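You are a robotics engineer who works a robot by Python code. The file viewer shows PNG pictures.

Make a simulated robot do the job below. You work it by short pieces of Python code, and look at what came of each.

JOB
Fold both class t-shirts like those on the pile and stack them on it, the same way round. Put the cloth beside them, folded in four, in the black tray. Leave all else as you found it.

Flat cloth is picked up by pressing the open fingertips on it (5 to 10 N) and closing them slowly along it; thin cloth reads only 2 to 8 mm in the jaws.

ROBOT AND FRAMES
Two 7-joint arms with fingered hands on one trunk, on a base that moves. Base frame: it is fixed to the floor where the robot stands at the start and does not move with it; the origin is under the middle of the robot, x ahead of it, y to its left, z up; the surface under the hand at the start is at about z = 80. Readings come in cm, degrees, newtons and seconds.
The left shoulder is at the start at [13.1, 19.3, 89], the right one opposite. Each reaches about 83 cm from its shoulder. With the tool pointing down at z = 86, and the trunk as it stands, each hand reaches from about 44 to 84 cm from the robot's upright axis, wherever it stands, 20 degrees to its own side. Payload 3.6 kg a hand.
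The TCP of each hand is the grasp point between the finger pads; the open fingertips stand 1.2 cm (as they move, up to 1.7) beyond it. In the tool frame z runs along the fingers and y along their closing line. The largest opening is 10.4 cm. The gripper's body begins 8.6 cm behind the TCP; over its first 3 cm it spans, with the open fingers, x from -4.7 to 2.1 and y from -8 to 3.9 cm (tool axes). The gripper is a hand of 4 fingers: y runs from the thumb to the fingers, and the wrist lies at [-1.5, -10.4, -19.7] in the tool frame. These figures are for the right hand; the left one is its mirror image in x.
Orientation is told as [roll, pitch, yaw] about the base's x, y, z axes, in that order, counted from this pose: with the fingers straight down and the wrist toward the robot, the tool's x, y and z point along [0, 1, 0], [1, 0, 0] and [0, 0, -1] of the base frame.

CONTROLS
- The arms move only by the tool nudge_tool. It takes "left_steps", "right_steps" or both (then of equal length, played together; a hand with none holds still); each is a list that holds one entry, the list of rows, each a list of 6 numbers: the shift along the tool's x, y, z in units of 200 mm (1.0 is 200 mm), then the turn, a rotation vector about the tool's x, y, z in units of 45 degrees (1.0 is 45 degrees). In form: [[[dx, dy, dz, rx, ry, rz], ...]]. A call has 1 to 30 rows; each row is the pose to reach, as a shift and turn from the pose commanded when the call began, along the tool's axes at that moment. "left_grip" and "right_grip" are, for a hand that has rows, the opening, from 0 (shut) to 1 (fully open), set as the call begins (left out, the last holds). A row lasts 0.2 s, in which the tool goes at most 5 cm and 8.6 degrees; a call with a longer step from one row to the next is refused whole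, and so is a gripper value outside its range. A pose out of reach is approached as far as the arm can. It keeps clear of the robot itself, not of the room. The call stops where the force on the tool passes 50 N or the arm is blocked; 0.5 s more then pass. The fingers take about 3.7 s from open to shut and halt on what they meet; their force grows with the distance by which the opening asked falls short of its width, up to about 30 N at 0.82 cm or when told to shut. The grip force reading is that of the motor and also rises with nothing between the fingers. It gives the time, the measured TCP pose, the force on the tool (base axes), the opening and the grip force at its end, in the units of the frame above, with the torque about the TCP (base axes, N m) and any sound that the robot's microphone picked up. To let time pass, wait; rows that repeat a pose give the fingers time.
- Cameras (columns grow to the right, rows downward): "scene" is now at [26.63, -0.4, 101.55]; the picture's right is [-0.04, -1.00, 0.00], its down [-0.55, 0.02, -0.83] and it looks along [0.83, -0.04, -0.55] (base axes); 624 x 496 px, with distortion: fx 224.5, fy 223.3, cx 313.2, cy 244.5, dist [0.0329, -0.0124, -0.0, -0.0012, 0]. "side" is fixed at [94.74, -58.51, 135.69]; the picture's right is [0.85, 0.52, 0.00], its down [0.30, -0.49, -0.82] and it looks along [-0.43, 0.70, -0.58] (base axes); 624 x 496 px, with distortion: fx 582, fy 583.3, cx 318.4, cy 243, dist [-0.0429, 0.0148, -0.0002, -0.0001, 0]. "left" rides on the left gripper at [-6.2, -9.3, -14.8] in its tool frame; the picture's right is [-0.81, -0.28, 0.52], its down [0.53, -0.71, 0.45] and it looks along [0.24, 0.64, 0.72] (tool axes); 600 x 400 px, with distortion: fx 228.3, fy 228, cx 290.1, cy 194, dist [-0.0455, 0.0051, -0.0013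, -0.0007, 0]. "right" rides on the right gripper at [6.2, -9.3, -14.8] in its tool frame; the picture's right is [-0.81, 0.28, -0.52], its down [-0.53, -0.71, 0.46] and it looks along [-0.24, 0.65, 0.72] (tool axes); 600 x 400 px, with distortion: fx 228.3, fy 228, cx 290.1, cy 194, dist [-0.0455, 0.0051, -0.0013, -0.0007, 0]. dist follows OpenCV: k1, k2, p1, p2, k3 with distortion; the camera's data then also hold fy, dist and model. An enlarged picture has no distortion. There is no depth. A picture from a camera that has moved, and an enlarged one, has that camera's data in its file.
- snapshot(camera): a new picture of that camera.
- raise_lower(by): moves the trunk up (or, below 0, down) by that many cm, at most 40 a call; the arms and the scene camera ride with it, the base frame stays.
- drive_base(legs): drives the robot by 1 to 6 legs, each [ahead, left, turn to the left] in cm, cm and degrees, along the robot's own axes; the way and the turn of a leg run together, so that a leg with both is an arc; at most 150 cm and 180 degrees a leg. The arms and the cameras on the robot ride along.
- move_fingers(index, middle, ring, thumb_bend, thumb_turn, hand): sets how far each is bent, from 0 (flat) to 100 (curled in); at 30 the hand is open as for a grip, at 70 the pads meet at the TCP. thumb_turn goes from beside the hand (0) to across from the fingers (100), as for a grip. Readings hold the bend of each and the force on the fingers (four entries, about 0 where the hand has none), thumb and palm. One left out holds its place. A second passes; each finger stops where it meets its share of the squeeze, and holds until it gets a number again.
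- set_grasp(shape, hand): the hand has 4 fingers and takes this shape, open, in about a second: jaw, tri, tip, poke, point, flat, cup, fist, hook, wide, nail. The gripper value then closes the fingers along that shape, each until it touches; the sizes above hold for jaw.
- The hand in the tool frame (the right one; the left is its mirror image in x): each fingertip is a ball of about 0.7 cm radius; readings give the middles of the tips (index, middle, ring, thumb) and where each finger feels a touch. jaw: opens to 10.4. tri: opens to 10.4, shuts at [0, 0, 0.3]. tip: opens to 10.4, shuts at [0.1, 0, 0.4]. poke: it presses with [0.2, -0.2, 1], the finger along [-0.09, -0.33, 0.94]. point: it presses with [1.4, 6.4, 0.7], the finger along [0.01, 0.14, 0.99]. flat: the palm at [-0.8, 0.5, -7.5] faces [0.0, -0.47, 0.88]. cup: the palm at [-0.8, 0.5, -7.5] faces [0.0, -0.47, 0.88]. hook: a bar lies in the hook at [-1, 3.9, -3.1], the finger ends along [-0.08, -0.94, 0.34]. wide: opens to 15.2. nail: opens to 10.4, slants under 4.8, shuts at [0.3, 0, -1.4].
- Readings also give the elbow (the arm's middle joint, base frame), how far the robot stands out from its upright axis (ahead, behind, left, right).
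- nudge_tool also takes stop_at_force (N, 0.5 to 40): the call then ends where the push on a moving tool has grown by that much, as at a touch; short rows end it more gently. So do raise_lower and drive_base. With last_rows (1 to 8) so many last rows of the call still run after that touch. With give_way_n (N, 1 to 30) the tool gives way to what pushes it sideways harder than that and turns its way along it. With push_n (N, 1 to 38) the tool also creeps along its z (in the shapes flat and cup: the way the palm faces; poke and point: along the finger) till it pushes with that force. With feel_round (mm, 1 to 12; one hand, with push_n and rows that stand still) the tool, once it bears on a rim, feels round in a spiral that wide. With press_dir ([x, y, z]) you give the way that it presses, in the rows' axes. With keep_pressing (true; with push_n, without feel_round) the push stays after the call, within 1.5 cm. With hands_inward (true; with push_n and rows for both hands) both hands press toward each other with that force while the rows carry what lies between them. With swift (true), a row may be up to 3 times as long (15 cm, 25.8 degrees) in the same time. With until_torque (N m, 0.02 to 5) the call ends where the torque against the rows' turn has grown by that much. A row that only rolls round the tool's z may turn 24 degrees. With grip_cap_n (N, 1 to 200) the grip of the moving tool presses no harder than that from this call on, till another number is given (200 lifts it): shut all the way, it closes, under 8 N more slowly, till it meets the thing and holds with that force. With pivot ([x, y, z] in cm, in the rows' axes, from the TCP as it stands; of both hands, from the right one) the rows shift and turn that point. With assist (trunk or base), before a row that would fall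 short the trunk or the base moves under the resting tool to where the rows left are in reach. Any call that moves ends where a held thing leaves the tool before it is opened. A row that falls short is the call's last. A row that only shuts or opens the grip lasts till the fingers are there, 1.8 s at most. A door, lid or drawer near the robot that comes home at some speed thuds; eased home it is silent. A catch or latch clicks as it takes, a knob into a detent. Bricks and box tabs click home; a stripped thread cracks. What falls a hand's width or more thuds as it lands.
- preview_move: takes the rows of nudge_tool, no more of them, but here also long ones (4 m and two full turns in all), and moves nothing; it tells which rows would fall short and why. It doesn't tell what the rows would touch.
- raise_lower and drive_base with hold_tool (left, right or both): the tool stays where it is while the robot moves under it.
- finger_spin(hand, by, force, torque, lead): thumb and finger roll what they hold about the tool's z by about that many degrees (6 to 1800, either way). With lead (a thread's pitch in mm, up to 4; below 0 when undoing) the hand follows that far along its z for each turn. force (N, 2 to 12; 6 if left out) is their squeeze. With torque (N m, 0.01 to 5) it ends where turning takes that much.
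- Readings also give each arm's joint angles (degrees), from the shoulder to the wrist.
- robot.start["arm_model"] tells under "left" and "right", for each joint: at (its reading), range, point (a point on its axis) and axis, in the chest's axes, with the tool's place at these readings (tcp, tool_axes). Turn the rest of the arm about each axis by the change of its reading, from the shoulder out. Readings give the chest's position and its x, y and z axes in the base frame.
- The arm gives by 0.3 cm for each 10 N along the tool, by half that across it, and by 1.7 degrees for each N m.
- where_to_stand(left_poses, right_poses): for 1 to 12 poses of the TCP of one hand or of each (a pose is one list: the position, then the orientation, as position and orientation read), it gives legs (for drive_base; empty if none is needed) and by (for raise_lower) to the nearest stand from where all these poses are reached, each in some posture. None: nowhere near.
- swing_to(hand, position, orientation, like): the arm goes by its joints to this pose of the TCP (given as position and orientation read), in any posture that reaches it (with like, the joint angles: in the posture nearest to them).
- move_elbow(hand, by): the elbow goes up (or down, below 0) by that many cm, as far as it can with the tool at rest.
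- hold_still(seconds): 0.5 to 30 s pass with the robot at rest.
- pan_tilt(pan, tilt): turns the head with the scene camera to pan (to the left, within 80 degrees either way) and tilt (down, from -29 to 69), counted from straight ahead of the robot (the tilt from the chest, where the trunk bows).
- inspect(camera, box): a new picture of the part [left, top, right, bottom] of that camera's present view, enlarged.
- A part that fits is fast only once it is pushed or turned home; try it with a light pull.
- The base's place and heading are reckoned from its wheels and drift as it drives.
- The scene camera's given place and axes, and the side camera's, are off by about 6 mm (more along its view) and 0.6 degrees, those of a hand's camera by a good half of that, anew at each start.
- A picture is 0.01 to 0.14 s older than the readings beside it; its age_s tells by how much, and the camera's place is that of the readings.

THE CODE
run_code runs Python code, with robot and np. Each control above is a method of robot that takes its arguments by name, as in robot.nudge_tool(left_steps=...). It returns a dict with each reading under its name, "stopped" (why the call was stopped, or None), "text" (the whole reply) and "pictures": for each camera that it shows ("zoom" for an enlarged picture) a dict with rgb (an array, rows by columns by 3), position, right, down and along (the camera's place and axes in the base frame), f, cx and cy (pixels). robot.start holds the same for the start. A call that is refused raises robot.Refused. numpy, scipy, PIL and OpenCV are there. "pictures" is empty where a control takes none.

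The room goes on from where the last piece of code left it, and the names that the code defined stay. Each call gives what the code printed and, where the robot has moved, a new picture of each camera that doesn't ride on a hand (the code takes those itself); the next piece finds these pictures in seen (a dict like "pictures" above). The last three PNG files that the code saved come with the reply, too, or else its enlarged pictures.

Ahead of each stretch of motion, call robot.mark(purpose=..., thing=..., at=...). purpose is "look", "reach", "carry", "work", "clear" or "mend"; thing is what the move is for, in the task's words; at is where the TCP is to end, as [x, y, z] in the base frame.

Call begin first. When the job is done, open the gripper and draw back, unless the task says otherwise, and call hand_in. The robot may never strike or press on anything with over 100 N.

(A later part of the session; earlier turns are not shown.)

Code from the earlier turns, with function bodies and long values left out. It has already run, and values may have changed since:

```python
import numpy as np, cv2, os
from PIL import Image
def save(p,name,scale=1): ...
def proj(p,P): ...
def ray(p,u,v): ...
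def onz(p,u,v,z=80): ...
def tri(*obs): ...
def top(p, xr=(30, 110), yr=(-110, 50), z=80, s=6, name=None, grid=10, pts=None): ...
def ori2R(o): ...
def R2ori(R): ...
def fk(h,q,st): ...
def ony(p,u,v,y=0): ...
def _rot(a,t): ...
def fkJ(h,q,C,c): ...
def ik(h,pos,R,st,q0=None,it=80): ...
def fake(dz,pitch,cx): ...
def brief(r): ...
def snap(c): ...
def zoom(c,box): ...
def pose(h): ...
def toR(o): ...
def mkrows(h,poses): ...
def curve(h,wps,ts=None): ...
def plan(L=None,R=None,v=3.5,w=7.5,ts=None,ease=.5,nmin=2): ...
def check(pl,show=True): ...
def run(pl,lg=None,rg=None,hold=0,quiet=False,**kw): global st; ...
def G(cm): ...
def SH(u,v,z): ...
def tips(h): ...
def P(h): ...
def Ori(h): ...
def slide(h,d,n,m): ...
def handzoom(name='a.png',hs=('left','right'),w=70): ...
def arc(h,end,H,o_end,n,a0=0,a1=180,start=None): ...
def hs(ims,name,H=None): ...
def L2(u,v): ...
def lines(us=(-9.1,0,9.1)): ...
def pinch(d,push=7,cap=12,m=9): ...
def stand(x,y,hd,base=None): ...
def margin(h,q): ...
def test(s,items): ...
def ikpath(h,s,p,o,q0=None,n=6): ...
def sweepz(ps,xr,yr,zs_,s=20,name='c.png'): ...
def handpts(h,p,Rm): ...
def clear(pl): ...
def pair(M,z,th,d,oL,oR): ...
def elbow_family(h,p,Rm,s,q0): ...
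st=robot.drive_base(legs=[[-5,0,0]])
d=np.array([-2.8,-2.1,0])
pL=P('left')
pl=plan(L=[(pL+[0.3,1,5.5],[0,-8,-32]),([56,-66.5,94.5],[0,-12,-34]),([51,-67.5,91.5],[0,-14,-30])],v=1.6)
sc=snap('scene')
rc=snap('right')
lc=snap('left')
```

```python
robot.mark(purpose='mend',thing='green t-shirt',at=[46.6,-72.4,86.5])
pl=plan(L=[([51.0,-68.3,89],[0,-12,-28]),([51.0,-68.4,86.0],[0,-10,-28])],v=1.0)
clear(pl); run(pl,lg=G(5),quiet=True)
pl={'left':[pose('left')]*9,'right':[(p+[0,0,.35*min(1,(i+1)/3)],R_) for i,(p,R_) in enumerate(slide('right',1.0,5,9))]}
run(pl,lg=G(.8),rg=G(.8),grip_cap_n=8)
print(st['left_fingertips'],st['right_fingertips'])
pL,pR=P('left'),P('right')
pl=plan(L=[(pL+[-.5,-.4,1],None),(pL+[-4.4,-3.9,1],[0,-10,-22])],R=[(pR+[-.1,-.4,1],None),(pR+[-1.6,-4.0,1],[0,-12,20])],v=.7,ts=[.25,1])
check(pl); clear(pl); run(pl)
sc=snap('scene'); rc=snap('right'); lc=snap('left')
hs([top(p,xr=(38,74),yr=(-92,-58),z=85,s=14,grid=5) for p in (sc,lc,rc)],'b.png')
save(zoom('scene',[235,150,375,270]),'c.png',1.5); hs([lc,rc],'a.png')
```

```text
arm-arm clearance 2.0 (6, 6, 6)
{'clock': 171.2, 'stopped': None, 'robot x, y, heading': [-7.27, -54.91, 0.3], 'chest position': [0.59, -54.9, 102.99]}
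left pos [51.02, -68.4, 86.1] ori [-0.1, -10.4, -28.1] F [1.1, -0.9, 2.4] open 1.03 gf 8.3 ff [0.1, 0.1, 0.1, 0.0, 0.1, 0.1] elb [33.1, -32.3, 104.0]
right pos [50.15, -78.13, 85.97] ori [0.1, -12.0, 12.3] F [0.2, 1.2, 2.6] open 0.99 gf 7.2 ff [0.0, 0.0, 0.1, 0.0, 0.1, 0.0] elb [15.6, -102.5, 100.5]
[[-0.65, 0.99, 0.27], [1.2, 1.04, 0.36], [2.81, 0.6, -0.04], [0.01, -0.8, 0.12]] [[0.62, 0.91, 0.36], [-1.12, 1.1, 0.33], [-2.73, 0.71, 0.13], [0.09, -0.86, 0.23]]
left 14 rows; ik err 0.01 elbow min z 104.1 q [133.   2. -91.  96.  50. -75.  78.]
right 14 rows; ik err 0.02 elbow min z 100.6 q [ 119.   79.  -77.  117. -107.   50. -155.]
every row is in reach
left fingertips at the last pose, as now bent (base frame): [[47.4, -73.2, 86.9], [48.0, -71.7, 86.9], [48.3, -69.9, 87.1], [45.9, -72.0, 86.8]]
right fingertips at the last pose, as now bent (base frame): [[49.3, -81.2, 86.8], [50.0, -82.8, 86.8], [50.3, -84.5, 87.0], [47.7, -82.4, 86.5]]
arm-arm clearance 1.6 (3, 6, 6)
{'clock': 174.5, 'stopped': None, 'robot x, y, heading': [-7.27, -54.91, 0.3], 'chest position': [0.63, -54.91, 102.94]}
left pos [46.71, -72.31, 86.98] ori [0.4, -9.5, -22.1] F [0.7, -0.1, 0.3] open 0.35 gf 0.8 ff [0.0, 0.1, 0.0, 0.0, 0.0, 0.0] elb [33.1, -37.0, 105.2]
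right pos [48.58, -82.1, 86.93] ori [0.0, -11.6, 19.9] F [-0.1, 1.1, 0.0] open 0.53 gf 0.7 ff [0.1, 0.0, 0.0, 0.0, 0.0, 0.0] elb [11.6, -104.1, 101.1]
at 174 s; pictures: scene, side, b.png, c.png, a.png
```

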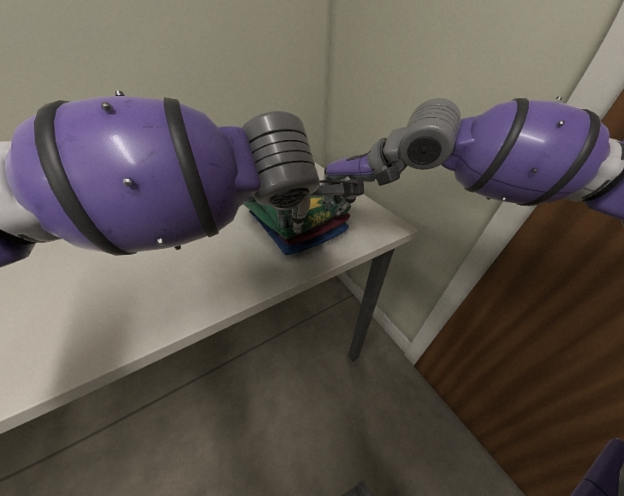

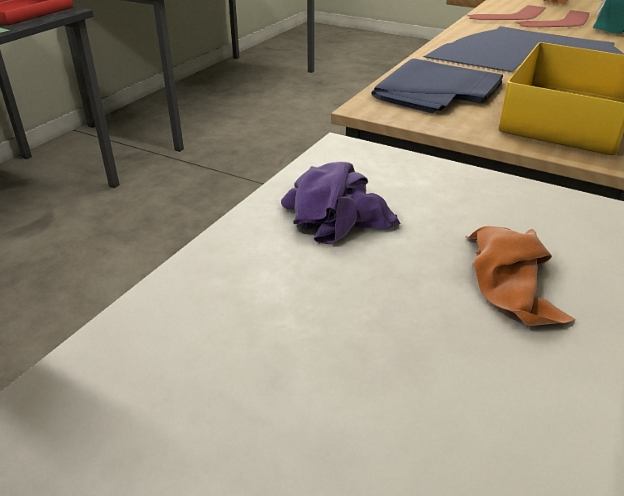

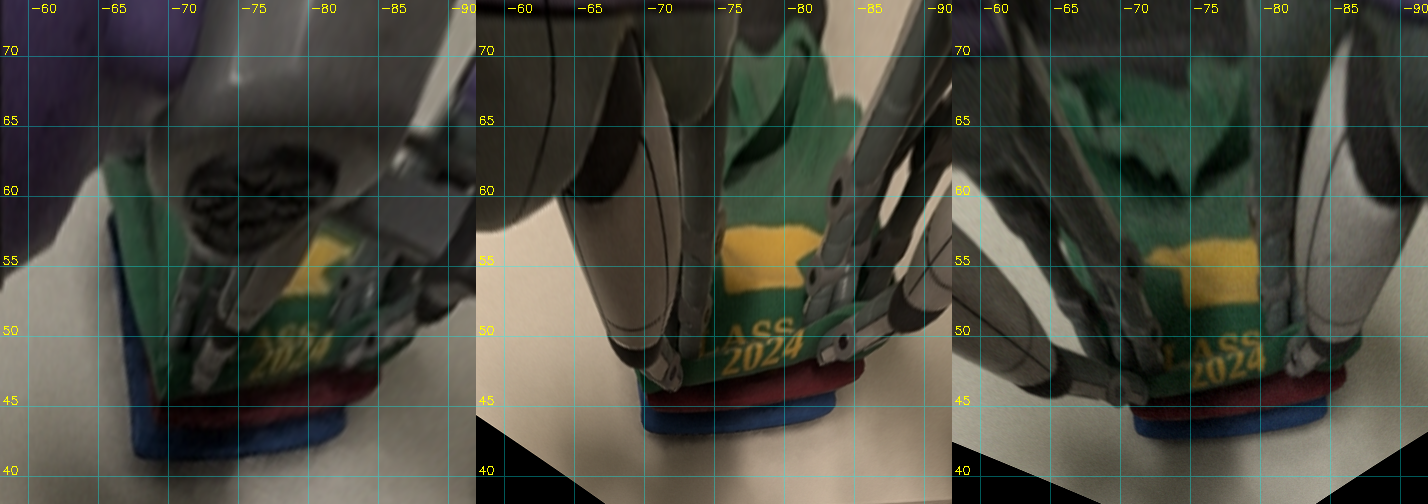

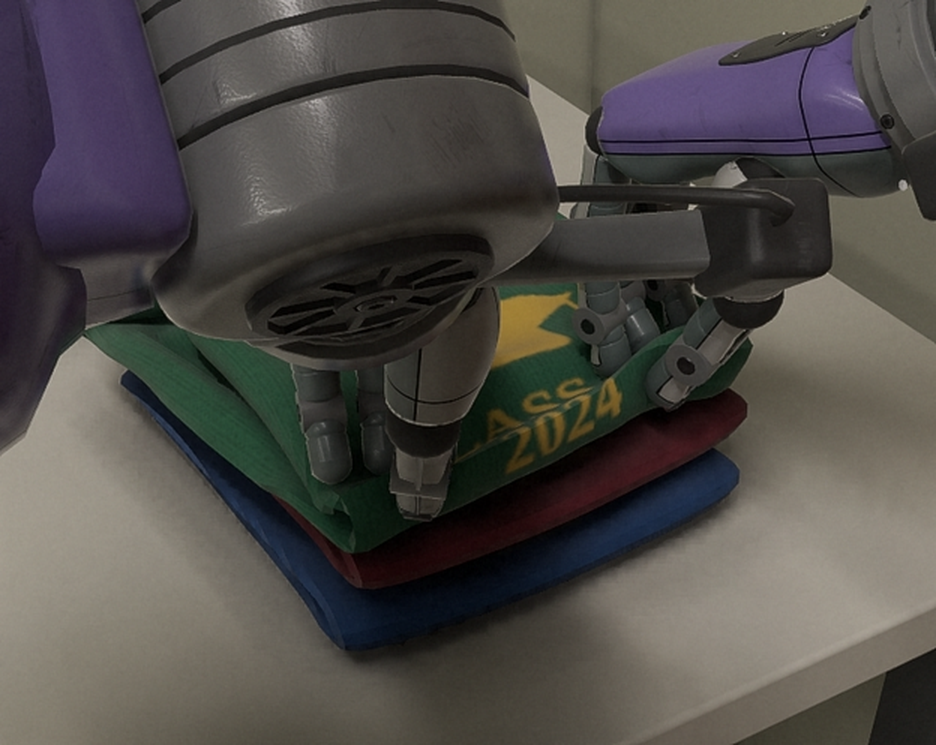

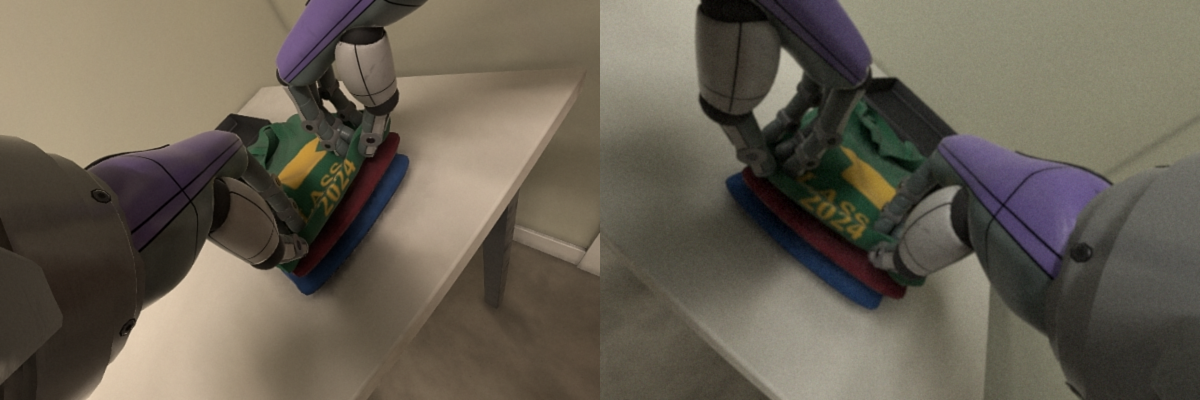

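```python
robot.mark(purpose='clear',thing='green t-shirt',at=[52,-62,95])
pL,pR=P('left'),P('right')
run(plan(L=[(pL+[-.4,.2,.1],None)],R=[(pR+[-.4,-.2,.1],None)],v=.15),lg=G(4.5),rg=G(4.5),hold=1,quiet=True,grip_cap_n=12)
pl=plan(L=[(pL+[-.4,1,4.5],None),([52,-61,95],[0,-10,-30])],R=[(pR+[-.4,-.3,4.5],None),([55,-83,95],[0,-10,12])],v=1.8)
check(pl); clear(pl); run(pl)
sc=snap('scene'); rc=snap('right'); lc=snap('left')
Image.fromarray(np.vstack([np.hstack([top(p,xr=(42,74),yr=(-92,-60),z=z,s=13,grid=5) for z in (85,86.5,88)]) for p in (sc,lc,rc)])).save('b.png')
save(zoom('scene',[235,155,365,265]),'c.png',1.5); hs([lc,rc],'a.png')
```

```text
left 13 rows; ik err 0.04 elbow min z 105.8 q [137.  23. -83.  98.  66. -67.  51.]
right 13 rows; ik err 0.03 elbow min z 101.3 q [ 128.   65.  -72.  100. -105.   66. -155.]
every row is in reach
left fingertips at the last pose, as now bent (base frame): [[54.2, -62.9, 95.1], [55.1, -61.4, 95.1], [55.9, -60.1, 95.5], [49.5, -59.5, 94.2]]
right fingertips at the last pose, as now bent (base frame): [[57.7, -81.8, 95.2], [58.2, -83.4, 95.2], [58.5, -85.1, 95.6], [52.1, -83.6, 94.2]]
arm-arm clearance 2.5 (0, 6, 6)
{'clock': 179.6, 'stopped': None, 'robot x, y, heading': [-7.27, -54.91, 0.3], 'chest position': [0.61, -54.91, 102.96]}
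left pos [52.03, -60.92, 95.0] ori [-0.1, -10.1, -29.8] F [0.2, 0.2, -0.6] open 4.33 gf 0.1 ff [0.1, 0.0, 0.0, 0.0, 0.0, 0.1] elb [31.3, -26.0, 107.3]
right pos [54.98, -83.05, 95.04] ori [-0.2, -9.9, 12.0] F [-0.5, 0.2, 0.2] open 4.18 gf 0.0 ff [0.0, 0.0, 0.1, 0.1, 0.0, 0.0] elb [18.3, -101.1, 103.2]
at 180 s; pictures: scene, side, b.png, c.png, a.png
```

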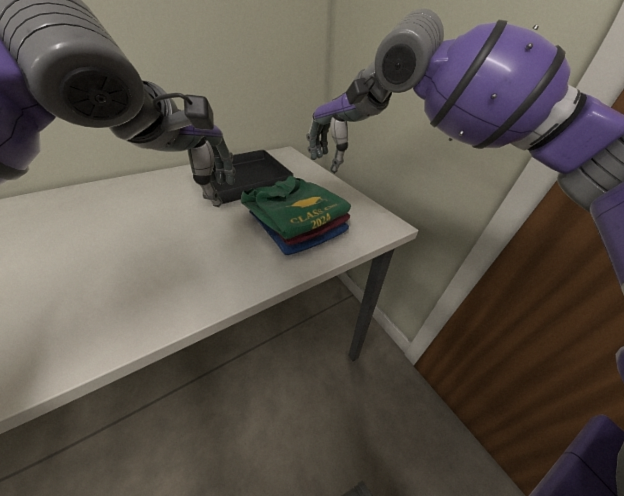

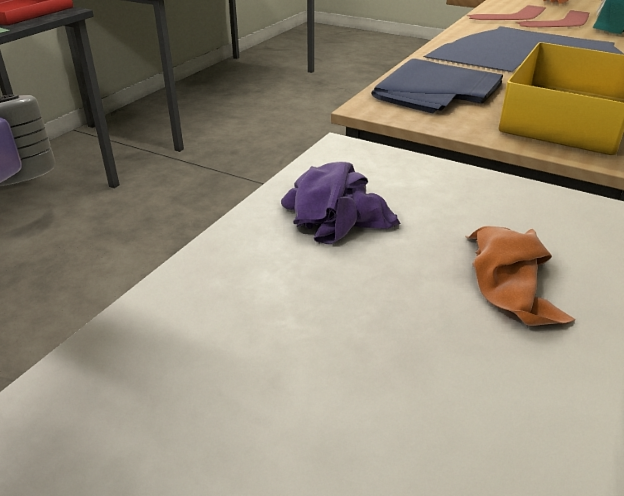

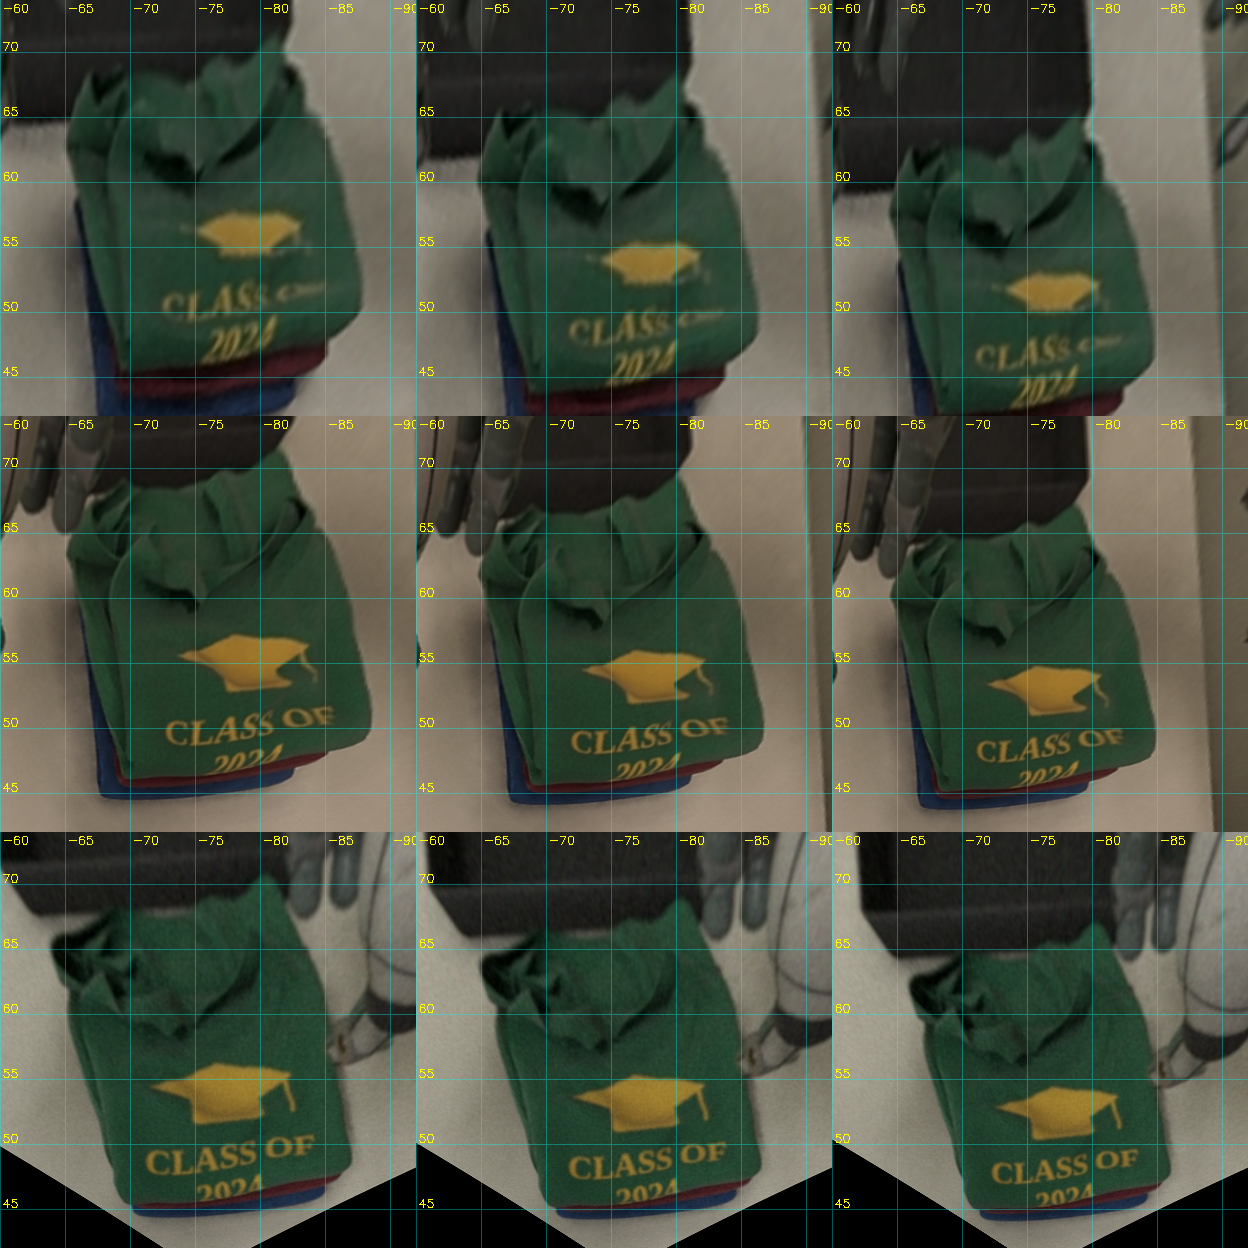

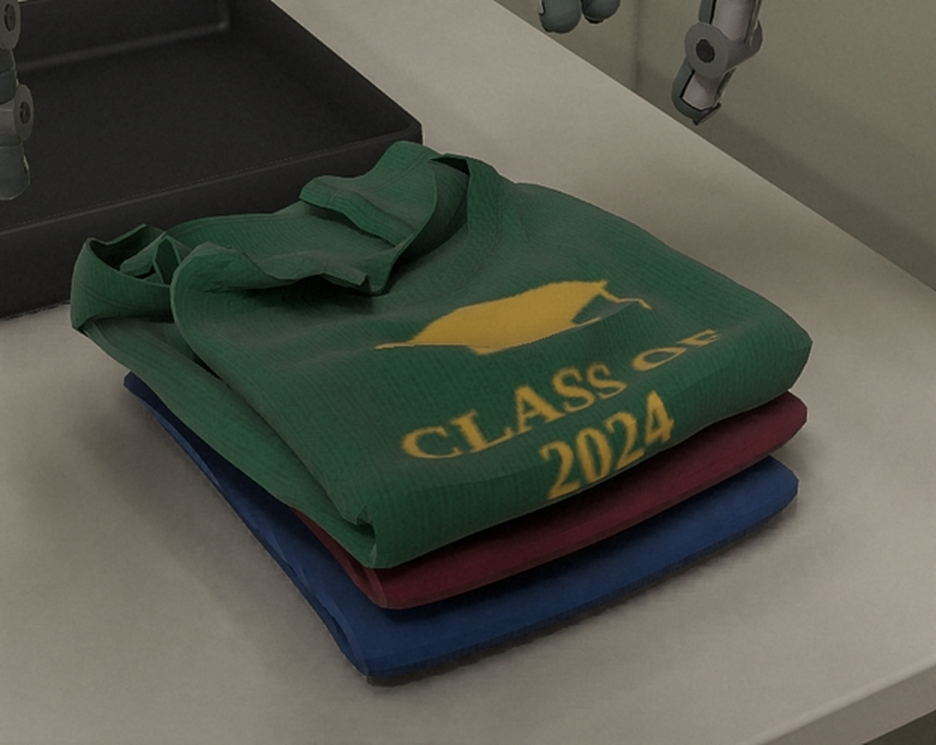

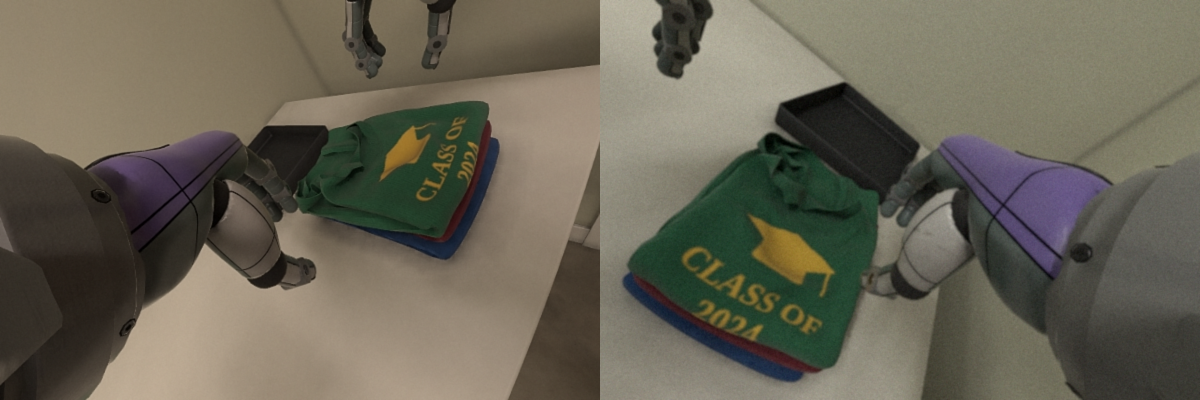

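```python
zl=zoom('left',[285,105,435,235]); zr=zoom('right',[130,115,290,275]); zc=zoom('scene',[238,168,328,228])
hs([zl,zr],'a.png',H=600); save(zc,'b.png',1.4); print(zl['rgb'].shape,zr['rgb'].shape,zc['rgb'].shape)
```

```text
(396, 600, 3) (396, 600, 3) (497, 624, 3)
at 180 s; pictures: a.png, b.png
```

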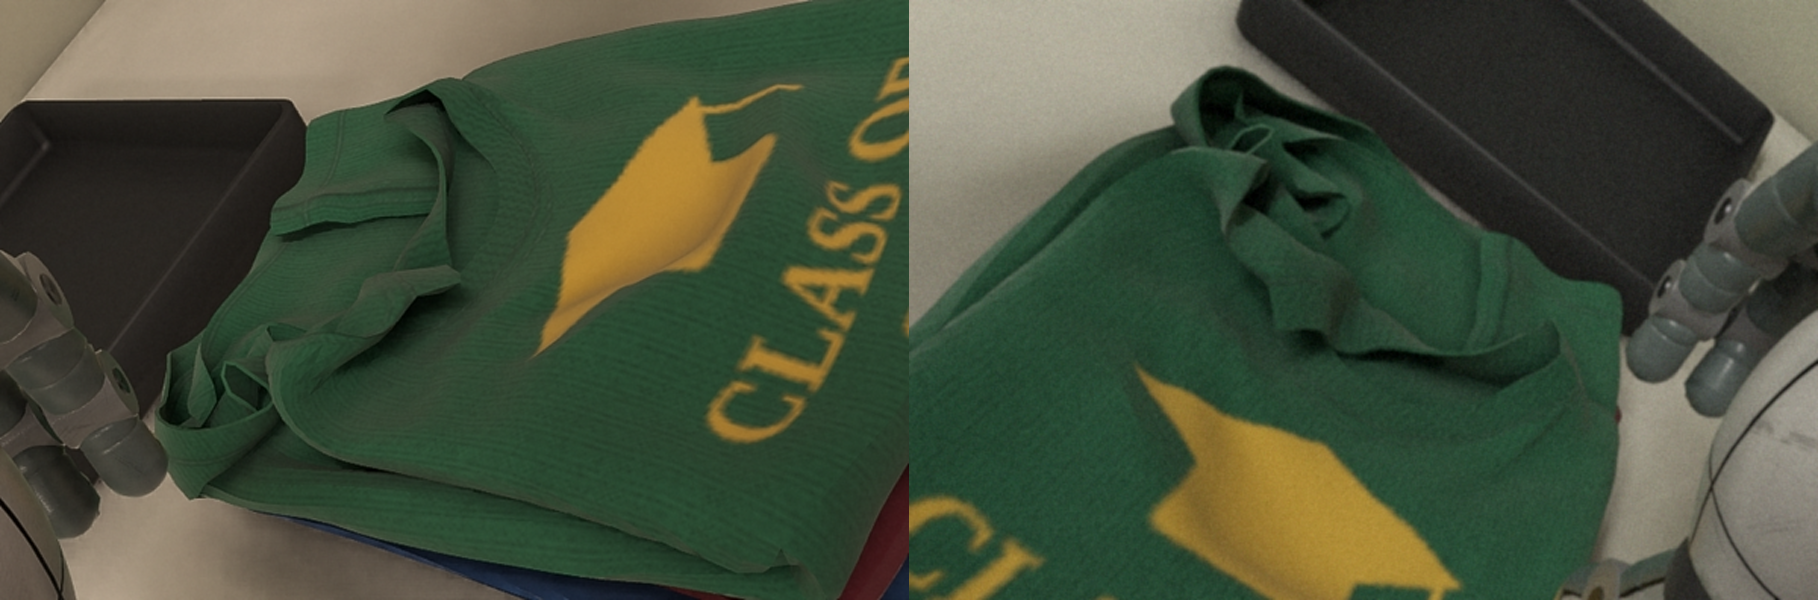

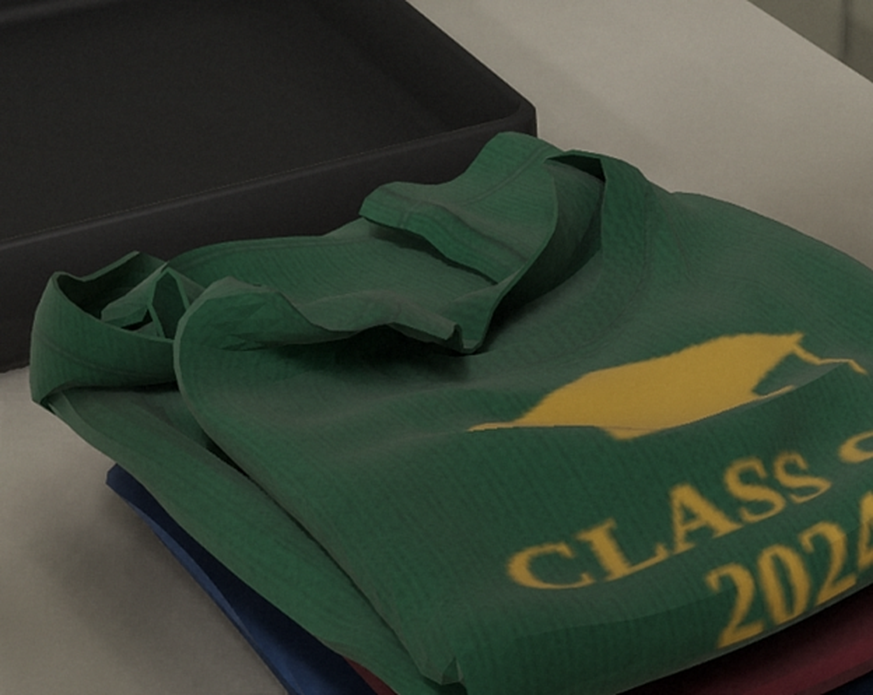

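```python
k=600/396
def T3(a,b,c):
    o=[]
    if a: o.append((zl,a[0]/k,a[1]/k))
    if b: o.append((zr,(b[0]-909)/k,b[1]/k))
    if c: o.append((zc,c[0]/1.4,c[1]/1.4))
    return tri(*o)
print('band tip',T3((460,282),(1283,335),(455,330)))
print('cap left',T3((535,355),(1138,368),(468,430)))
print('cap top',T3((570,235),(1320,443),None))
print('cap right',T3((697,98),(1455,588),(800,333)))
print('shoulder curl',T3((270,350),(1185,150),(190,315)))
print('hem curl',T3((168,355),(1215,68),(55,275)))
print('right collar tip',T3((430,92),(1555,322),(600,157)))
print('hem right corner',T3((308,122),(1618,288),(503,132)))
```

```text
band tip (array([ 56.86, -73.93,  87.37]), [0.32, 0.26, 0.16])
cap left (array([ 53.49, -72.52,  87.1 ]), [0.44, 0.22, 0.47])
cap top (array([ 55.51, -76.7 ,  86.46]), [0.23, 0.23])
cap right (array([ 54.8 , -82.19,  86.27]), [0.3, 0.24, 0.06])
shoulder curl (array([ 58.54, -68.56,  89.03]), [0.99, 0.43, 0.6])
hem curl (array([ 61.33, -66.69,  89.42]), [1.26, 0.4, 0.96])
right collar tip (array([ 62.06, -79.82,  88.6 ]), [0.05, 0.59, 0.55])
hem right corner (array([ 70.18, -80.72,  85.55]), [0.23, 0.08, 0.21])
at 180 s; pictures: none, as the robot has not moved
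```

```python
robot.mark(purpose='work',thing='green t-shirt, smooth the collar',at=[67.5,-70.5,87.3])
pl=plan(R=[([53,-76,91],[0,-6,10]),([53.2,-73.8,87.4],[0,-4,12])],v=1.5); clear(pl)
run(pl,rg=G(1.3),quiet=True)
pl=plan(R=[([58,-72.6,87.25],[0,-5,12]),([63.5,-71,87.2],[0,-7,12]),([67.5,-70,87.2],[0,-9,12]),([68,-71,91],[0,-10,12]),([62,-78,93.5],[0,-8,10])],v=1.2)
check(pl); clear(pl); run(pl)
sc=snap('scene'); rc=snap('right'); lc=snap('left')
save(zoom('scene',[235,155,365,265]),'c.png',1.5); hs([zoom('left',[275,95,515,270]),zoom('right',[0,150,320,400])],'a.png',H=500)
```

```text
arm-arm clearance 6.8 (8, 6, 6)
right 38 rows; ik err 0.02 elbow min z 101.2 q [ 130.   49.  -76.   84. -110.   66. -153.]
every row is in reach
right fingertips at the last pose, as now bent (base frame): [[63.2, -77.2, 93.2], [63.6, -78.9, 93.2], [63.9, -80.6, 93.6], [60.6, -78.3, 93.0]]
arm-arm clearance 0.5 (18, 1, 6)
{'clock': 190.6, 'stopped': None, 'robot x, y, heading': [-7.27, -54.91, 0.3], 'chest position': [0.62, -54.92, 102.9]}
left pos [52.0, -60.94, 94.99] ori [0.0, -10.1, -29.7] F [0.5, 0.2, 0.0] open 4.33 gf 0.1 ff [0.1, 0.1, 0.0, 0.0, 0.0, 0.1] elb [31.3, -26.0, 107.3]
right pos [61.9, -77.97, 93.43] ori [0.2, -8.5, 10.0] F [-0.1, 0.3, 0.4] open 1.21 gf 0.1 ff [0.1, 0.0, 0.0, 0.0, 0.0, 0.1] elb [25.1, -95.7, 103.1]
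at 191 s; pictures: scene, side, c.png, a.png
```

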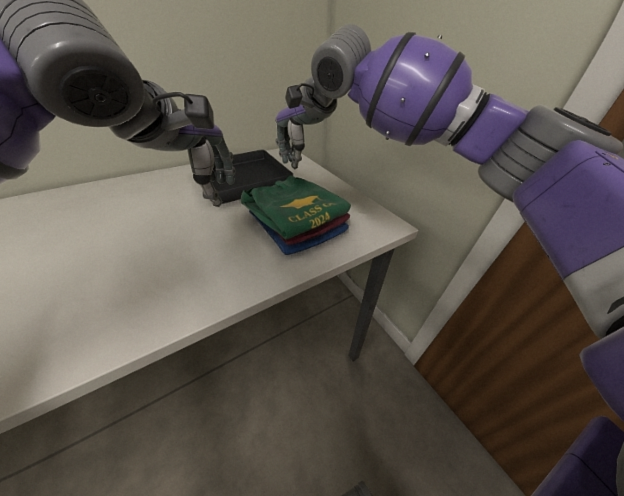

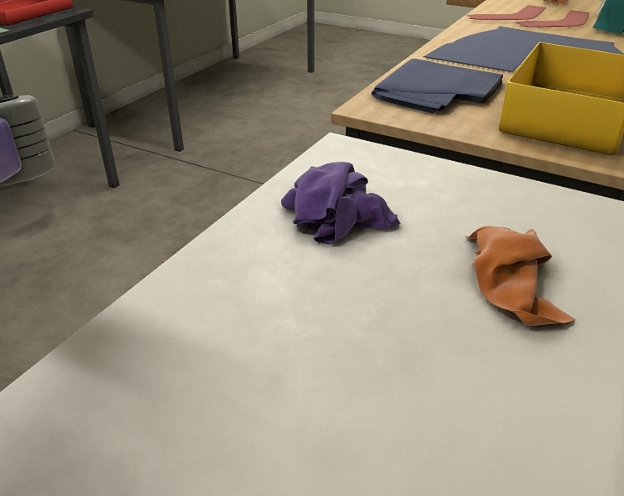

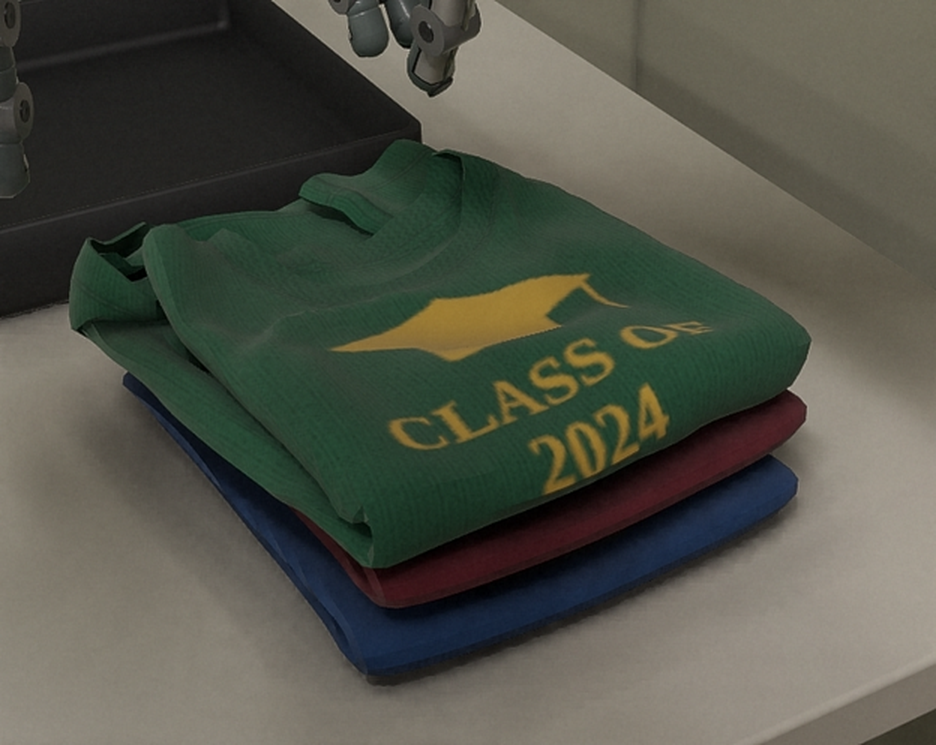

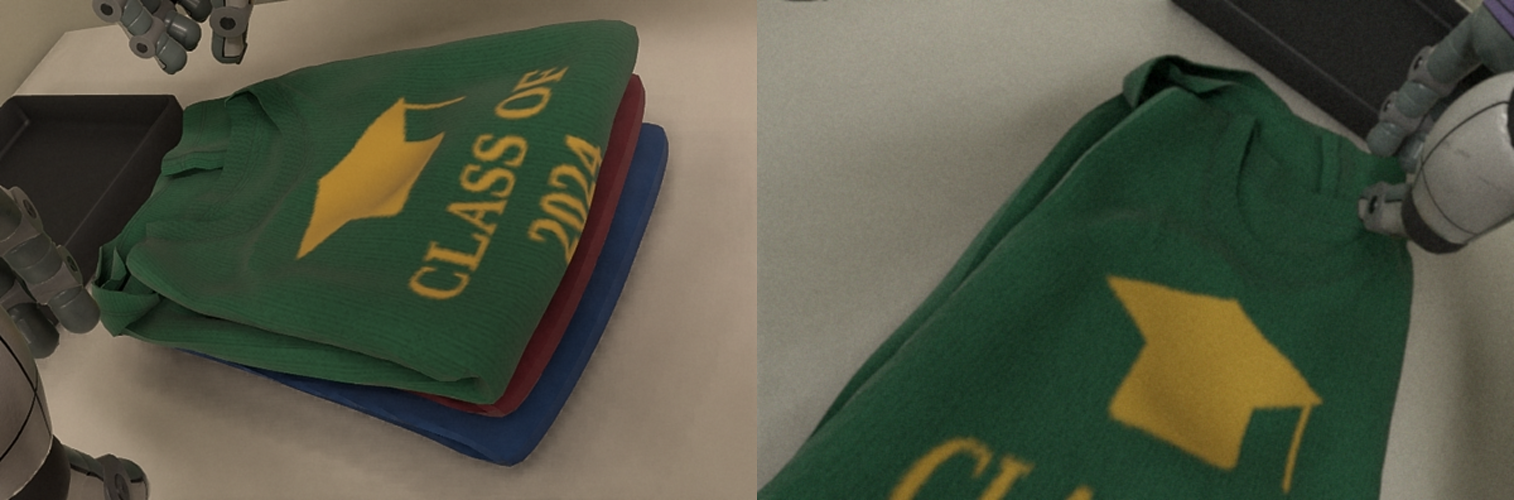

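```python
robot.mark(purpose='work',thing='green t-shirt, smooth the corner',at=[68,-66,86.7])
pl=plan(L=[([55,-66,91],[0,-8,-24]),([57,-67.3,87.5],[0,-7,-20])],R=[([58,-82,96],[0,-10,10]),([52,-82,99],[0,-14,10])],v=1.5); clear(pl)
run(pl,lg=G(1.3),quiet=True)
pl=plan(L=[([61.5,-66.8,87.2],[0,-9,-20]),([65,-66.3,86.7],[0,-12,-20]),([68.3,-65.8,86.6],[0,-16,-20]),([67,-63,92],[0,-16,-20]),([56,-50,99],[0,-12,-15])],v=1.5)
check(pl); clear(pl); run(pl)
sc=snap('scene'); rc=snap('right'); lc=snap('left')
save(zoom('scene',[235,155,365,265]),'c.png',1.5); hs([lc,rc],'a.png')
hs([top(p,xr=(38,74),yr=(-92,-58),z=86,s=14,grid=5) for p in (sc,lc,rc)],'b.png')
```

```text
arm-arm clearance 7.3 (6, 6, 6)
left 39 rows; ik err 0.05 elbow min z 102.0 q [141.  33. -83.  97.  66. -72.  53.]
every row is in reach
left fingertips at the last pose, as now bent (base frame): [[57.1, -50.9, 98.8], [57.7, -49.3, 98.8], [58.0, -47.7, 99.1], [54.7, -49.6, 98.4]]
arm-arm clearance 9.8 (0, 6, 3)
{'clock': 201.7, 'stopped': None, 'robot x, y, heading': [-7.27, -54.91, 0.3], 'chest position': [0.64, -54.92, 102.88]}
left pos [55.88, -50.09, 98.99] ori [-0.1, -11.9, -14.5] F [0.3, 0.3, -0.1] open 1.28 gf 0.1 ff [0.0, 0.0, 0.0, 0.0, 0.0, 0.1] elb [28.5, -20.6, 109.1]
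right pos [52.06, -82.0, 99.05] ori [0.0, -13.8, 9.8] F [-0.1, 0.0, 0.3] open 1.21 gf 0.0 ff [0.0, 0.0, 0.0, 0.0, 0.0, 0.0] elb [16.51, -102.0, 104.1]
at 202 s; pictures: scene, side, c.png, a.png, b.png
```

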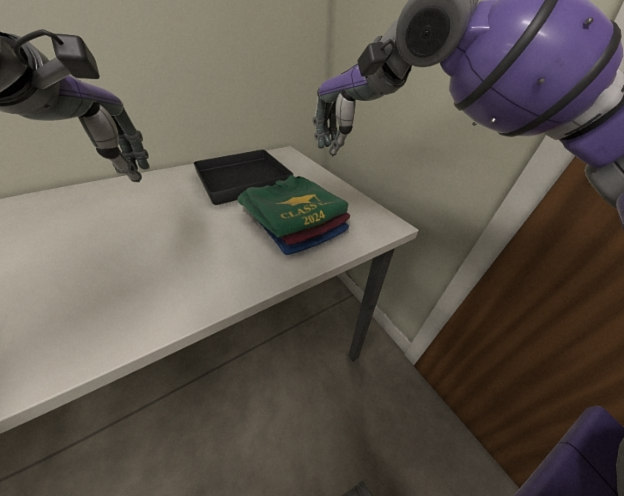

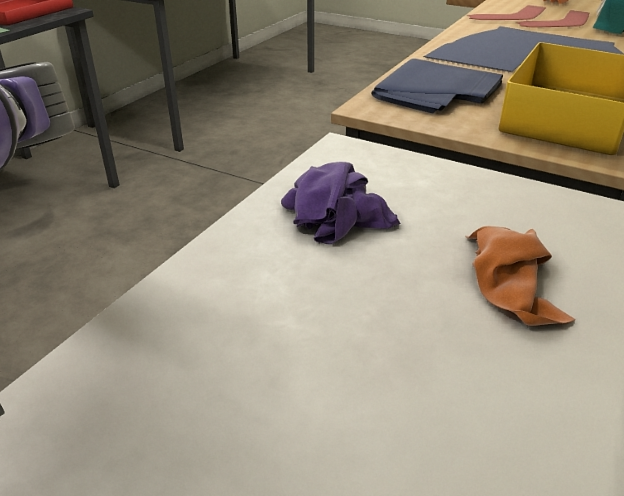

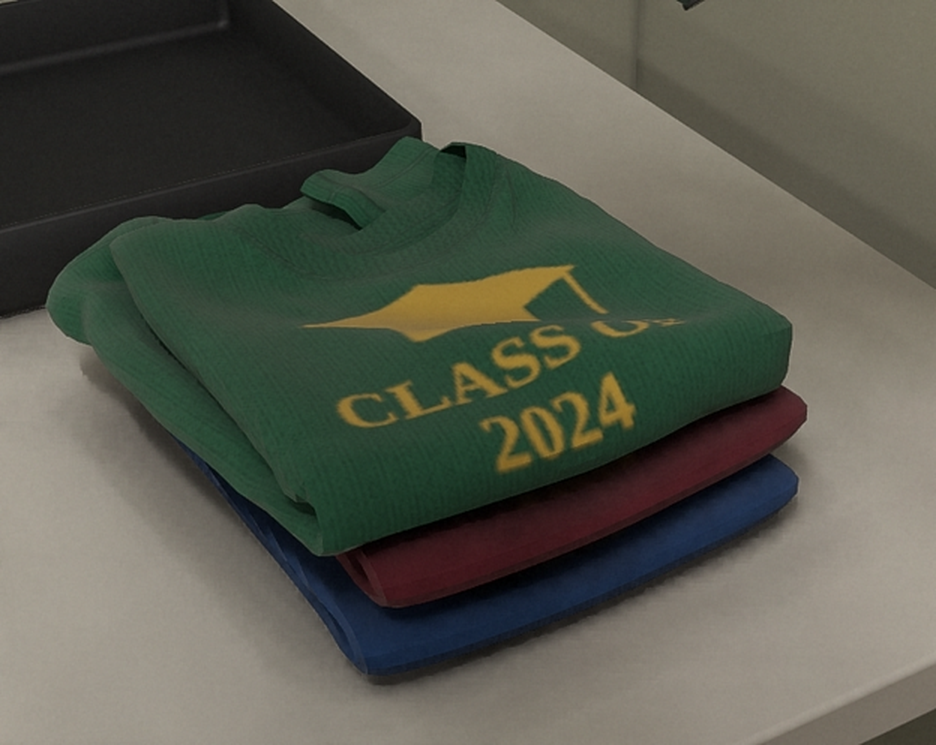

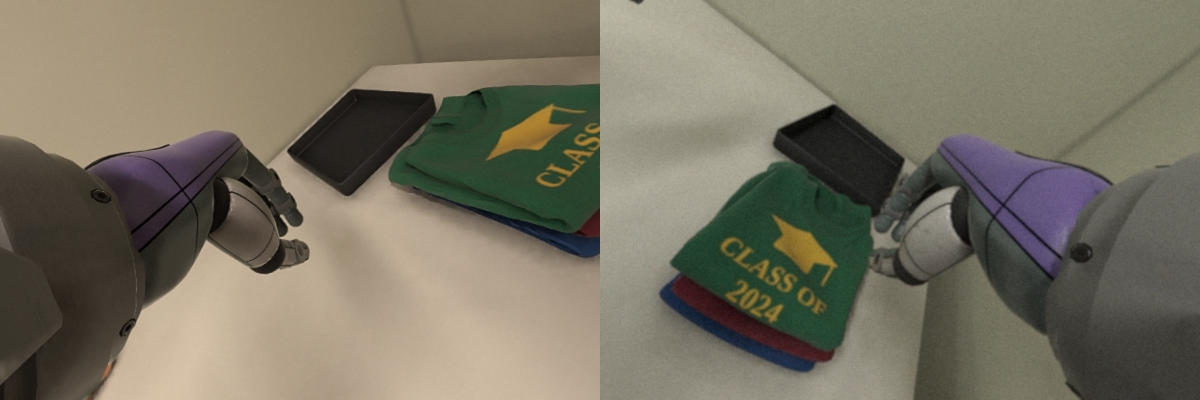

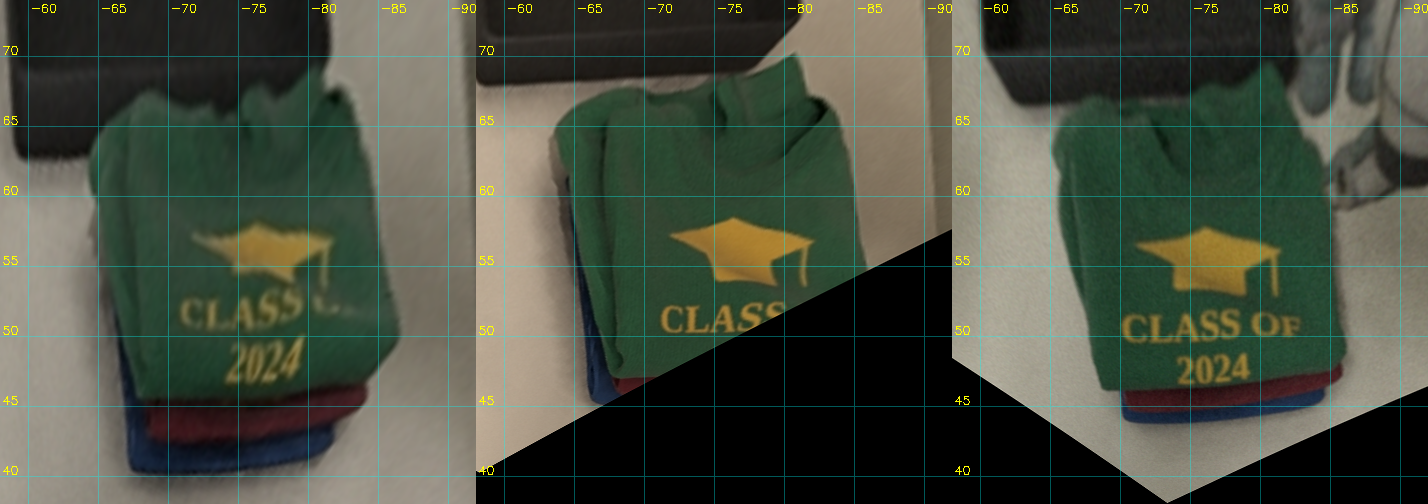

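```python
SG={'scene':sc,'left':lc,'right':rc}
robot.mark(purpose='reach',thing='purple t-shirt',at=[58,18,99])
st=robot.drive_base(legs=[[0,69,0]]); brief(st)
st=robot.pan_tilt(pan=4,tilt=42)
sc=snap('scene'); rc=snap('right'); lc=snap('left'); sd=snap('side')
hs([lc,rc],'a.png')
def zoomat(c,Pw,w,asp=.8):
    p=snap(c); u,v=proj(p,Pw); W=p['rgb'].shape[1]; H=p['rgb'].shape[0]
    return zoom(c,[max(0,u-w),max(0,v-w*asp),min(W,u+w),min(H,v+w*asp)])
zc=zoomat('scene',[49,24,83],75); save(zc,'b.png',1.6)
zs=zoomat('side',[49,24,83],65); save(zs,'c.png',1.6)
```

```text
{'clock': 208.1, 'stopped': None, 'robot x, y, heading': [-8.5, 16.79, 2.7], 'chest position': [-0.74, 17.45, 102.88]}
left pos [54.31, 24.23, 98.99] ori [-0.1, -11.9, -12.5] F [0.4, 0.6, -0.3] open 1.28 gf 0.1 ff [0.1, 0.0, 0.1, 0.0, 0.1, 0.1] elb [25.9, 52.6, 109.1]
right pos [51.6, -7.77, 99.07] ori [0.0, -13.8, 11.9] F [-0.1, 0.2, 0.3] open 1.21 gf 0.0 ff [0.0, 0.1, 0.1, 0.0, 0.0, 0.0] elb [16.8, -29.1, 104.1]
at 210 s; pictures: scene, side, a.png, b.png, c.png
```

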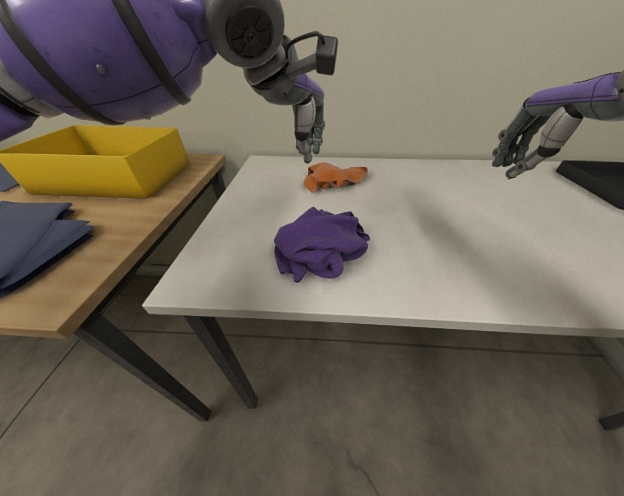

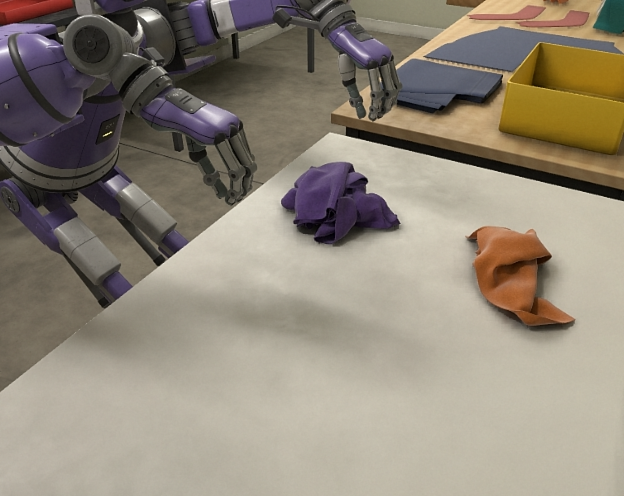

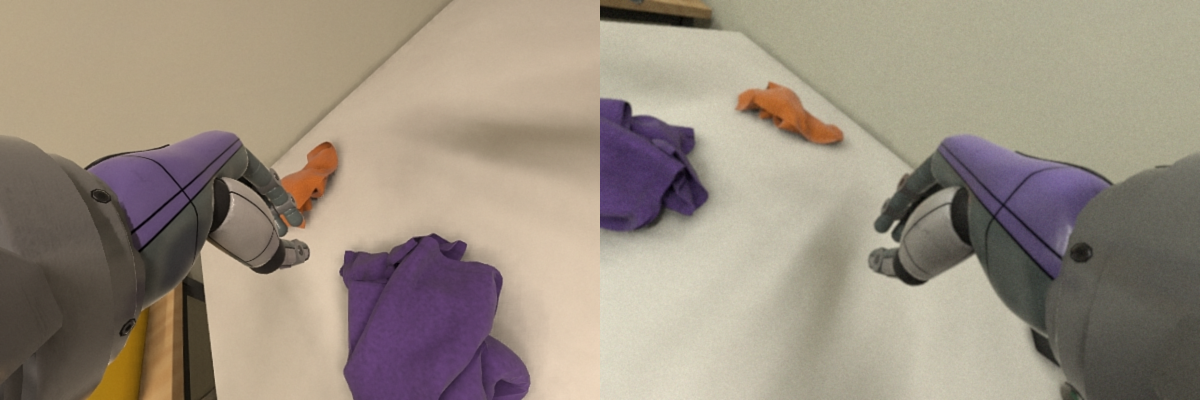

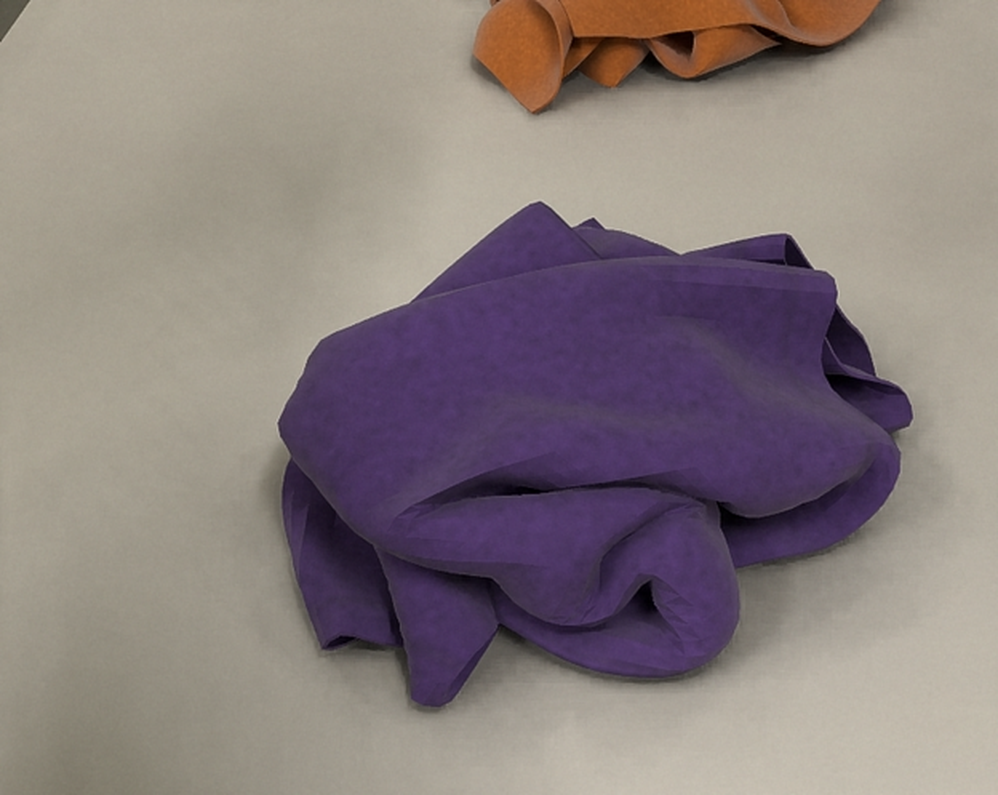

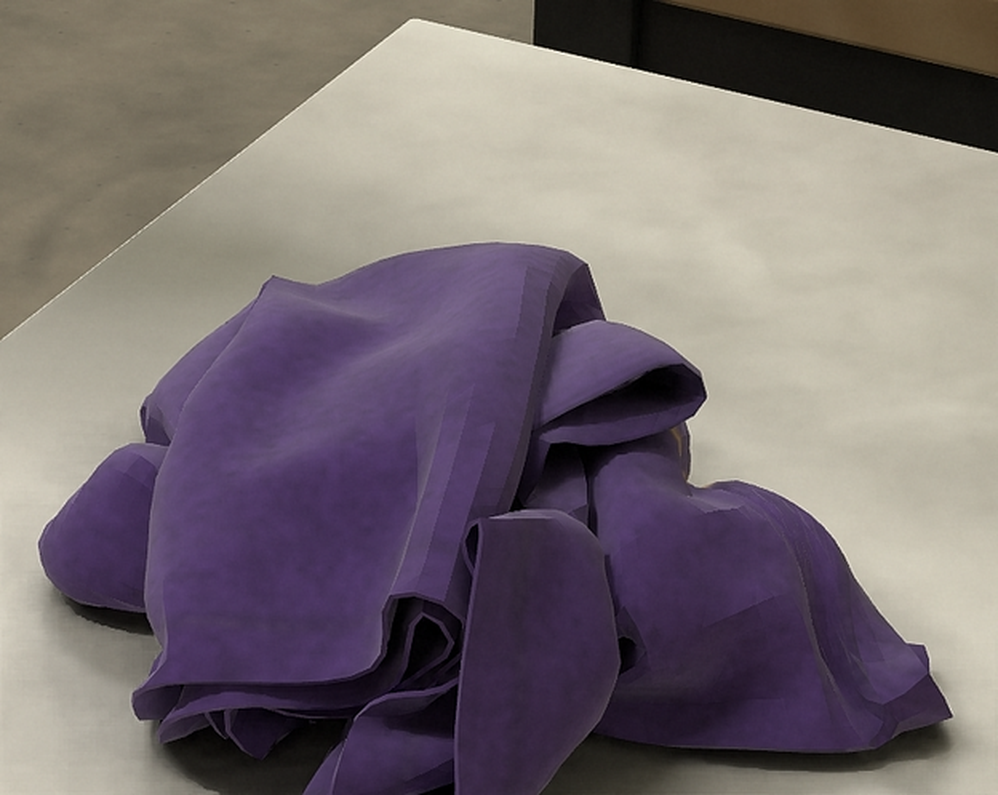

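```python
zs=zoom('side',[280,185,375,260]); save(zs,'a.png',1.7)
zl=zoom('left',[330,220,540,400]); zr=zoom('right',[0,85,140,240]); hs([zl,zr],'b.png',H=560)
hs([top(p,xr=(28,100),yr=(-5,55),z=80,s=8) for p in (sc,sd,lc)],'c.png')
```

```text
at 210 s; pictures: a.png, b.png, c.png
```

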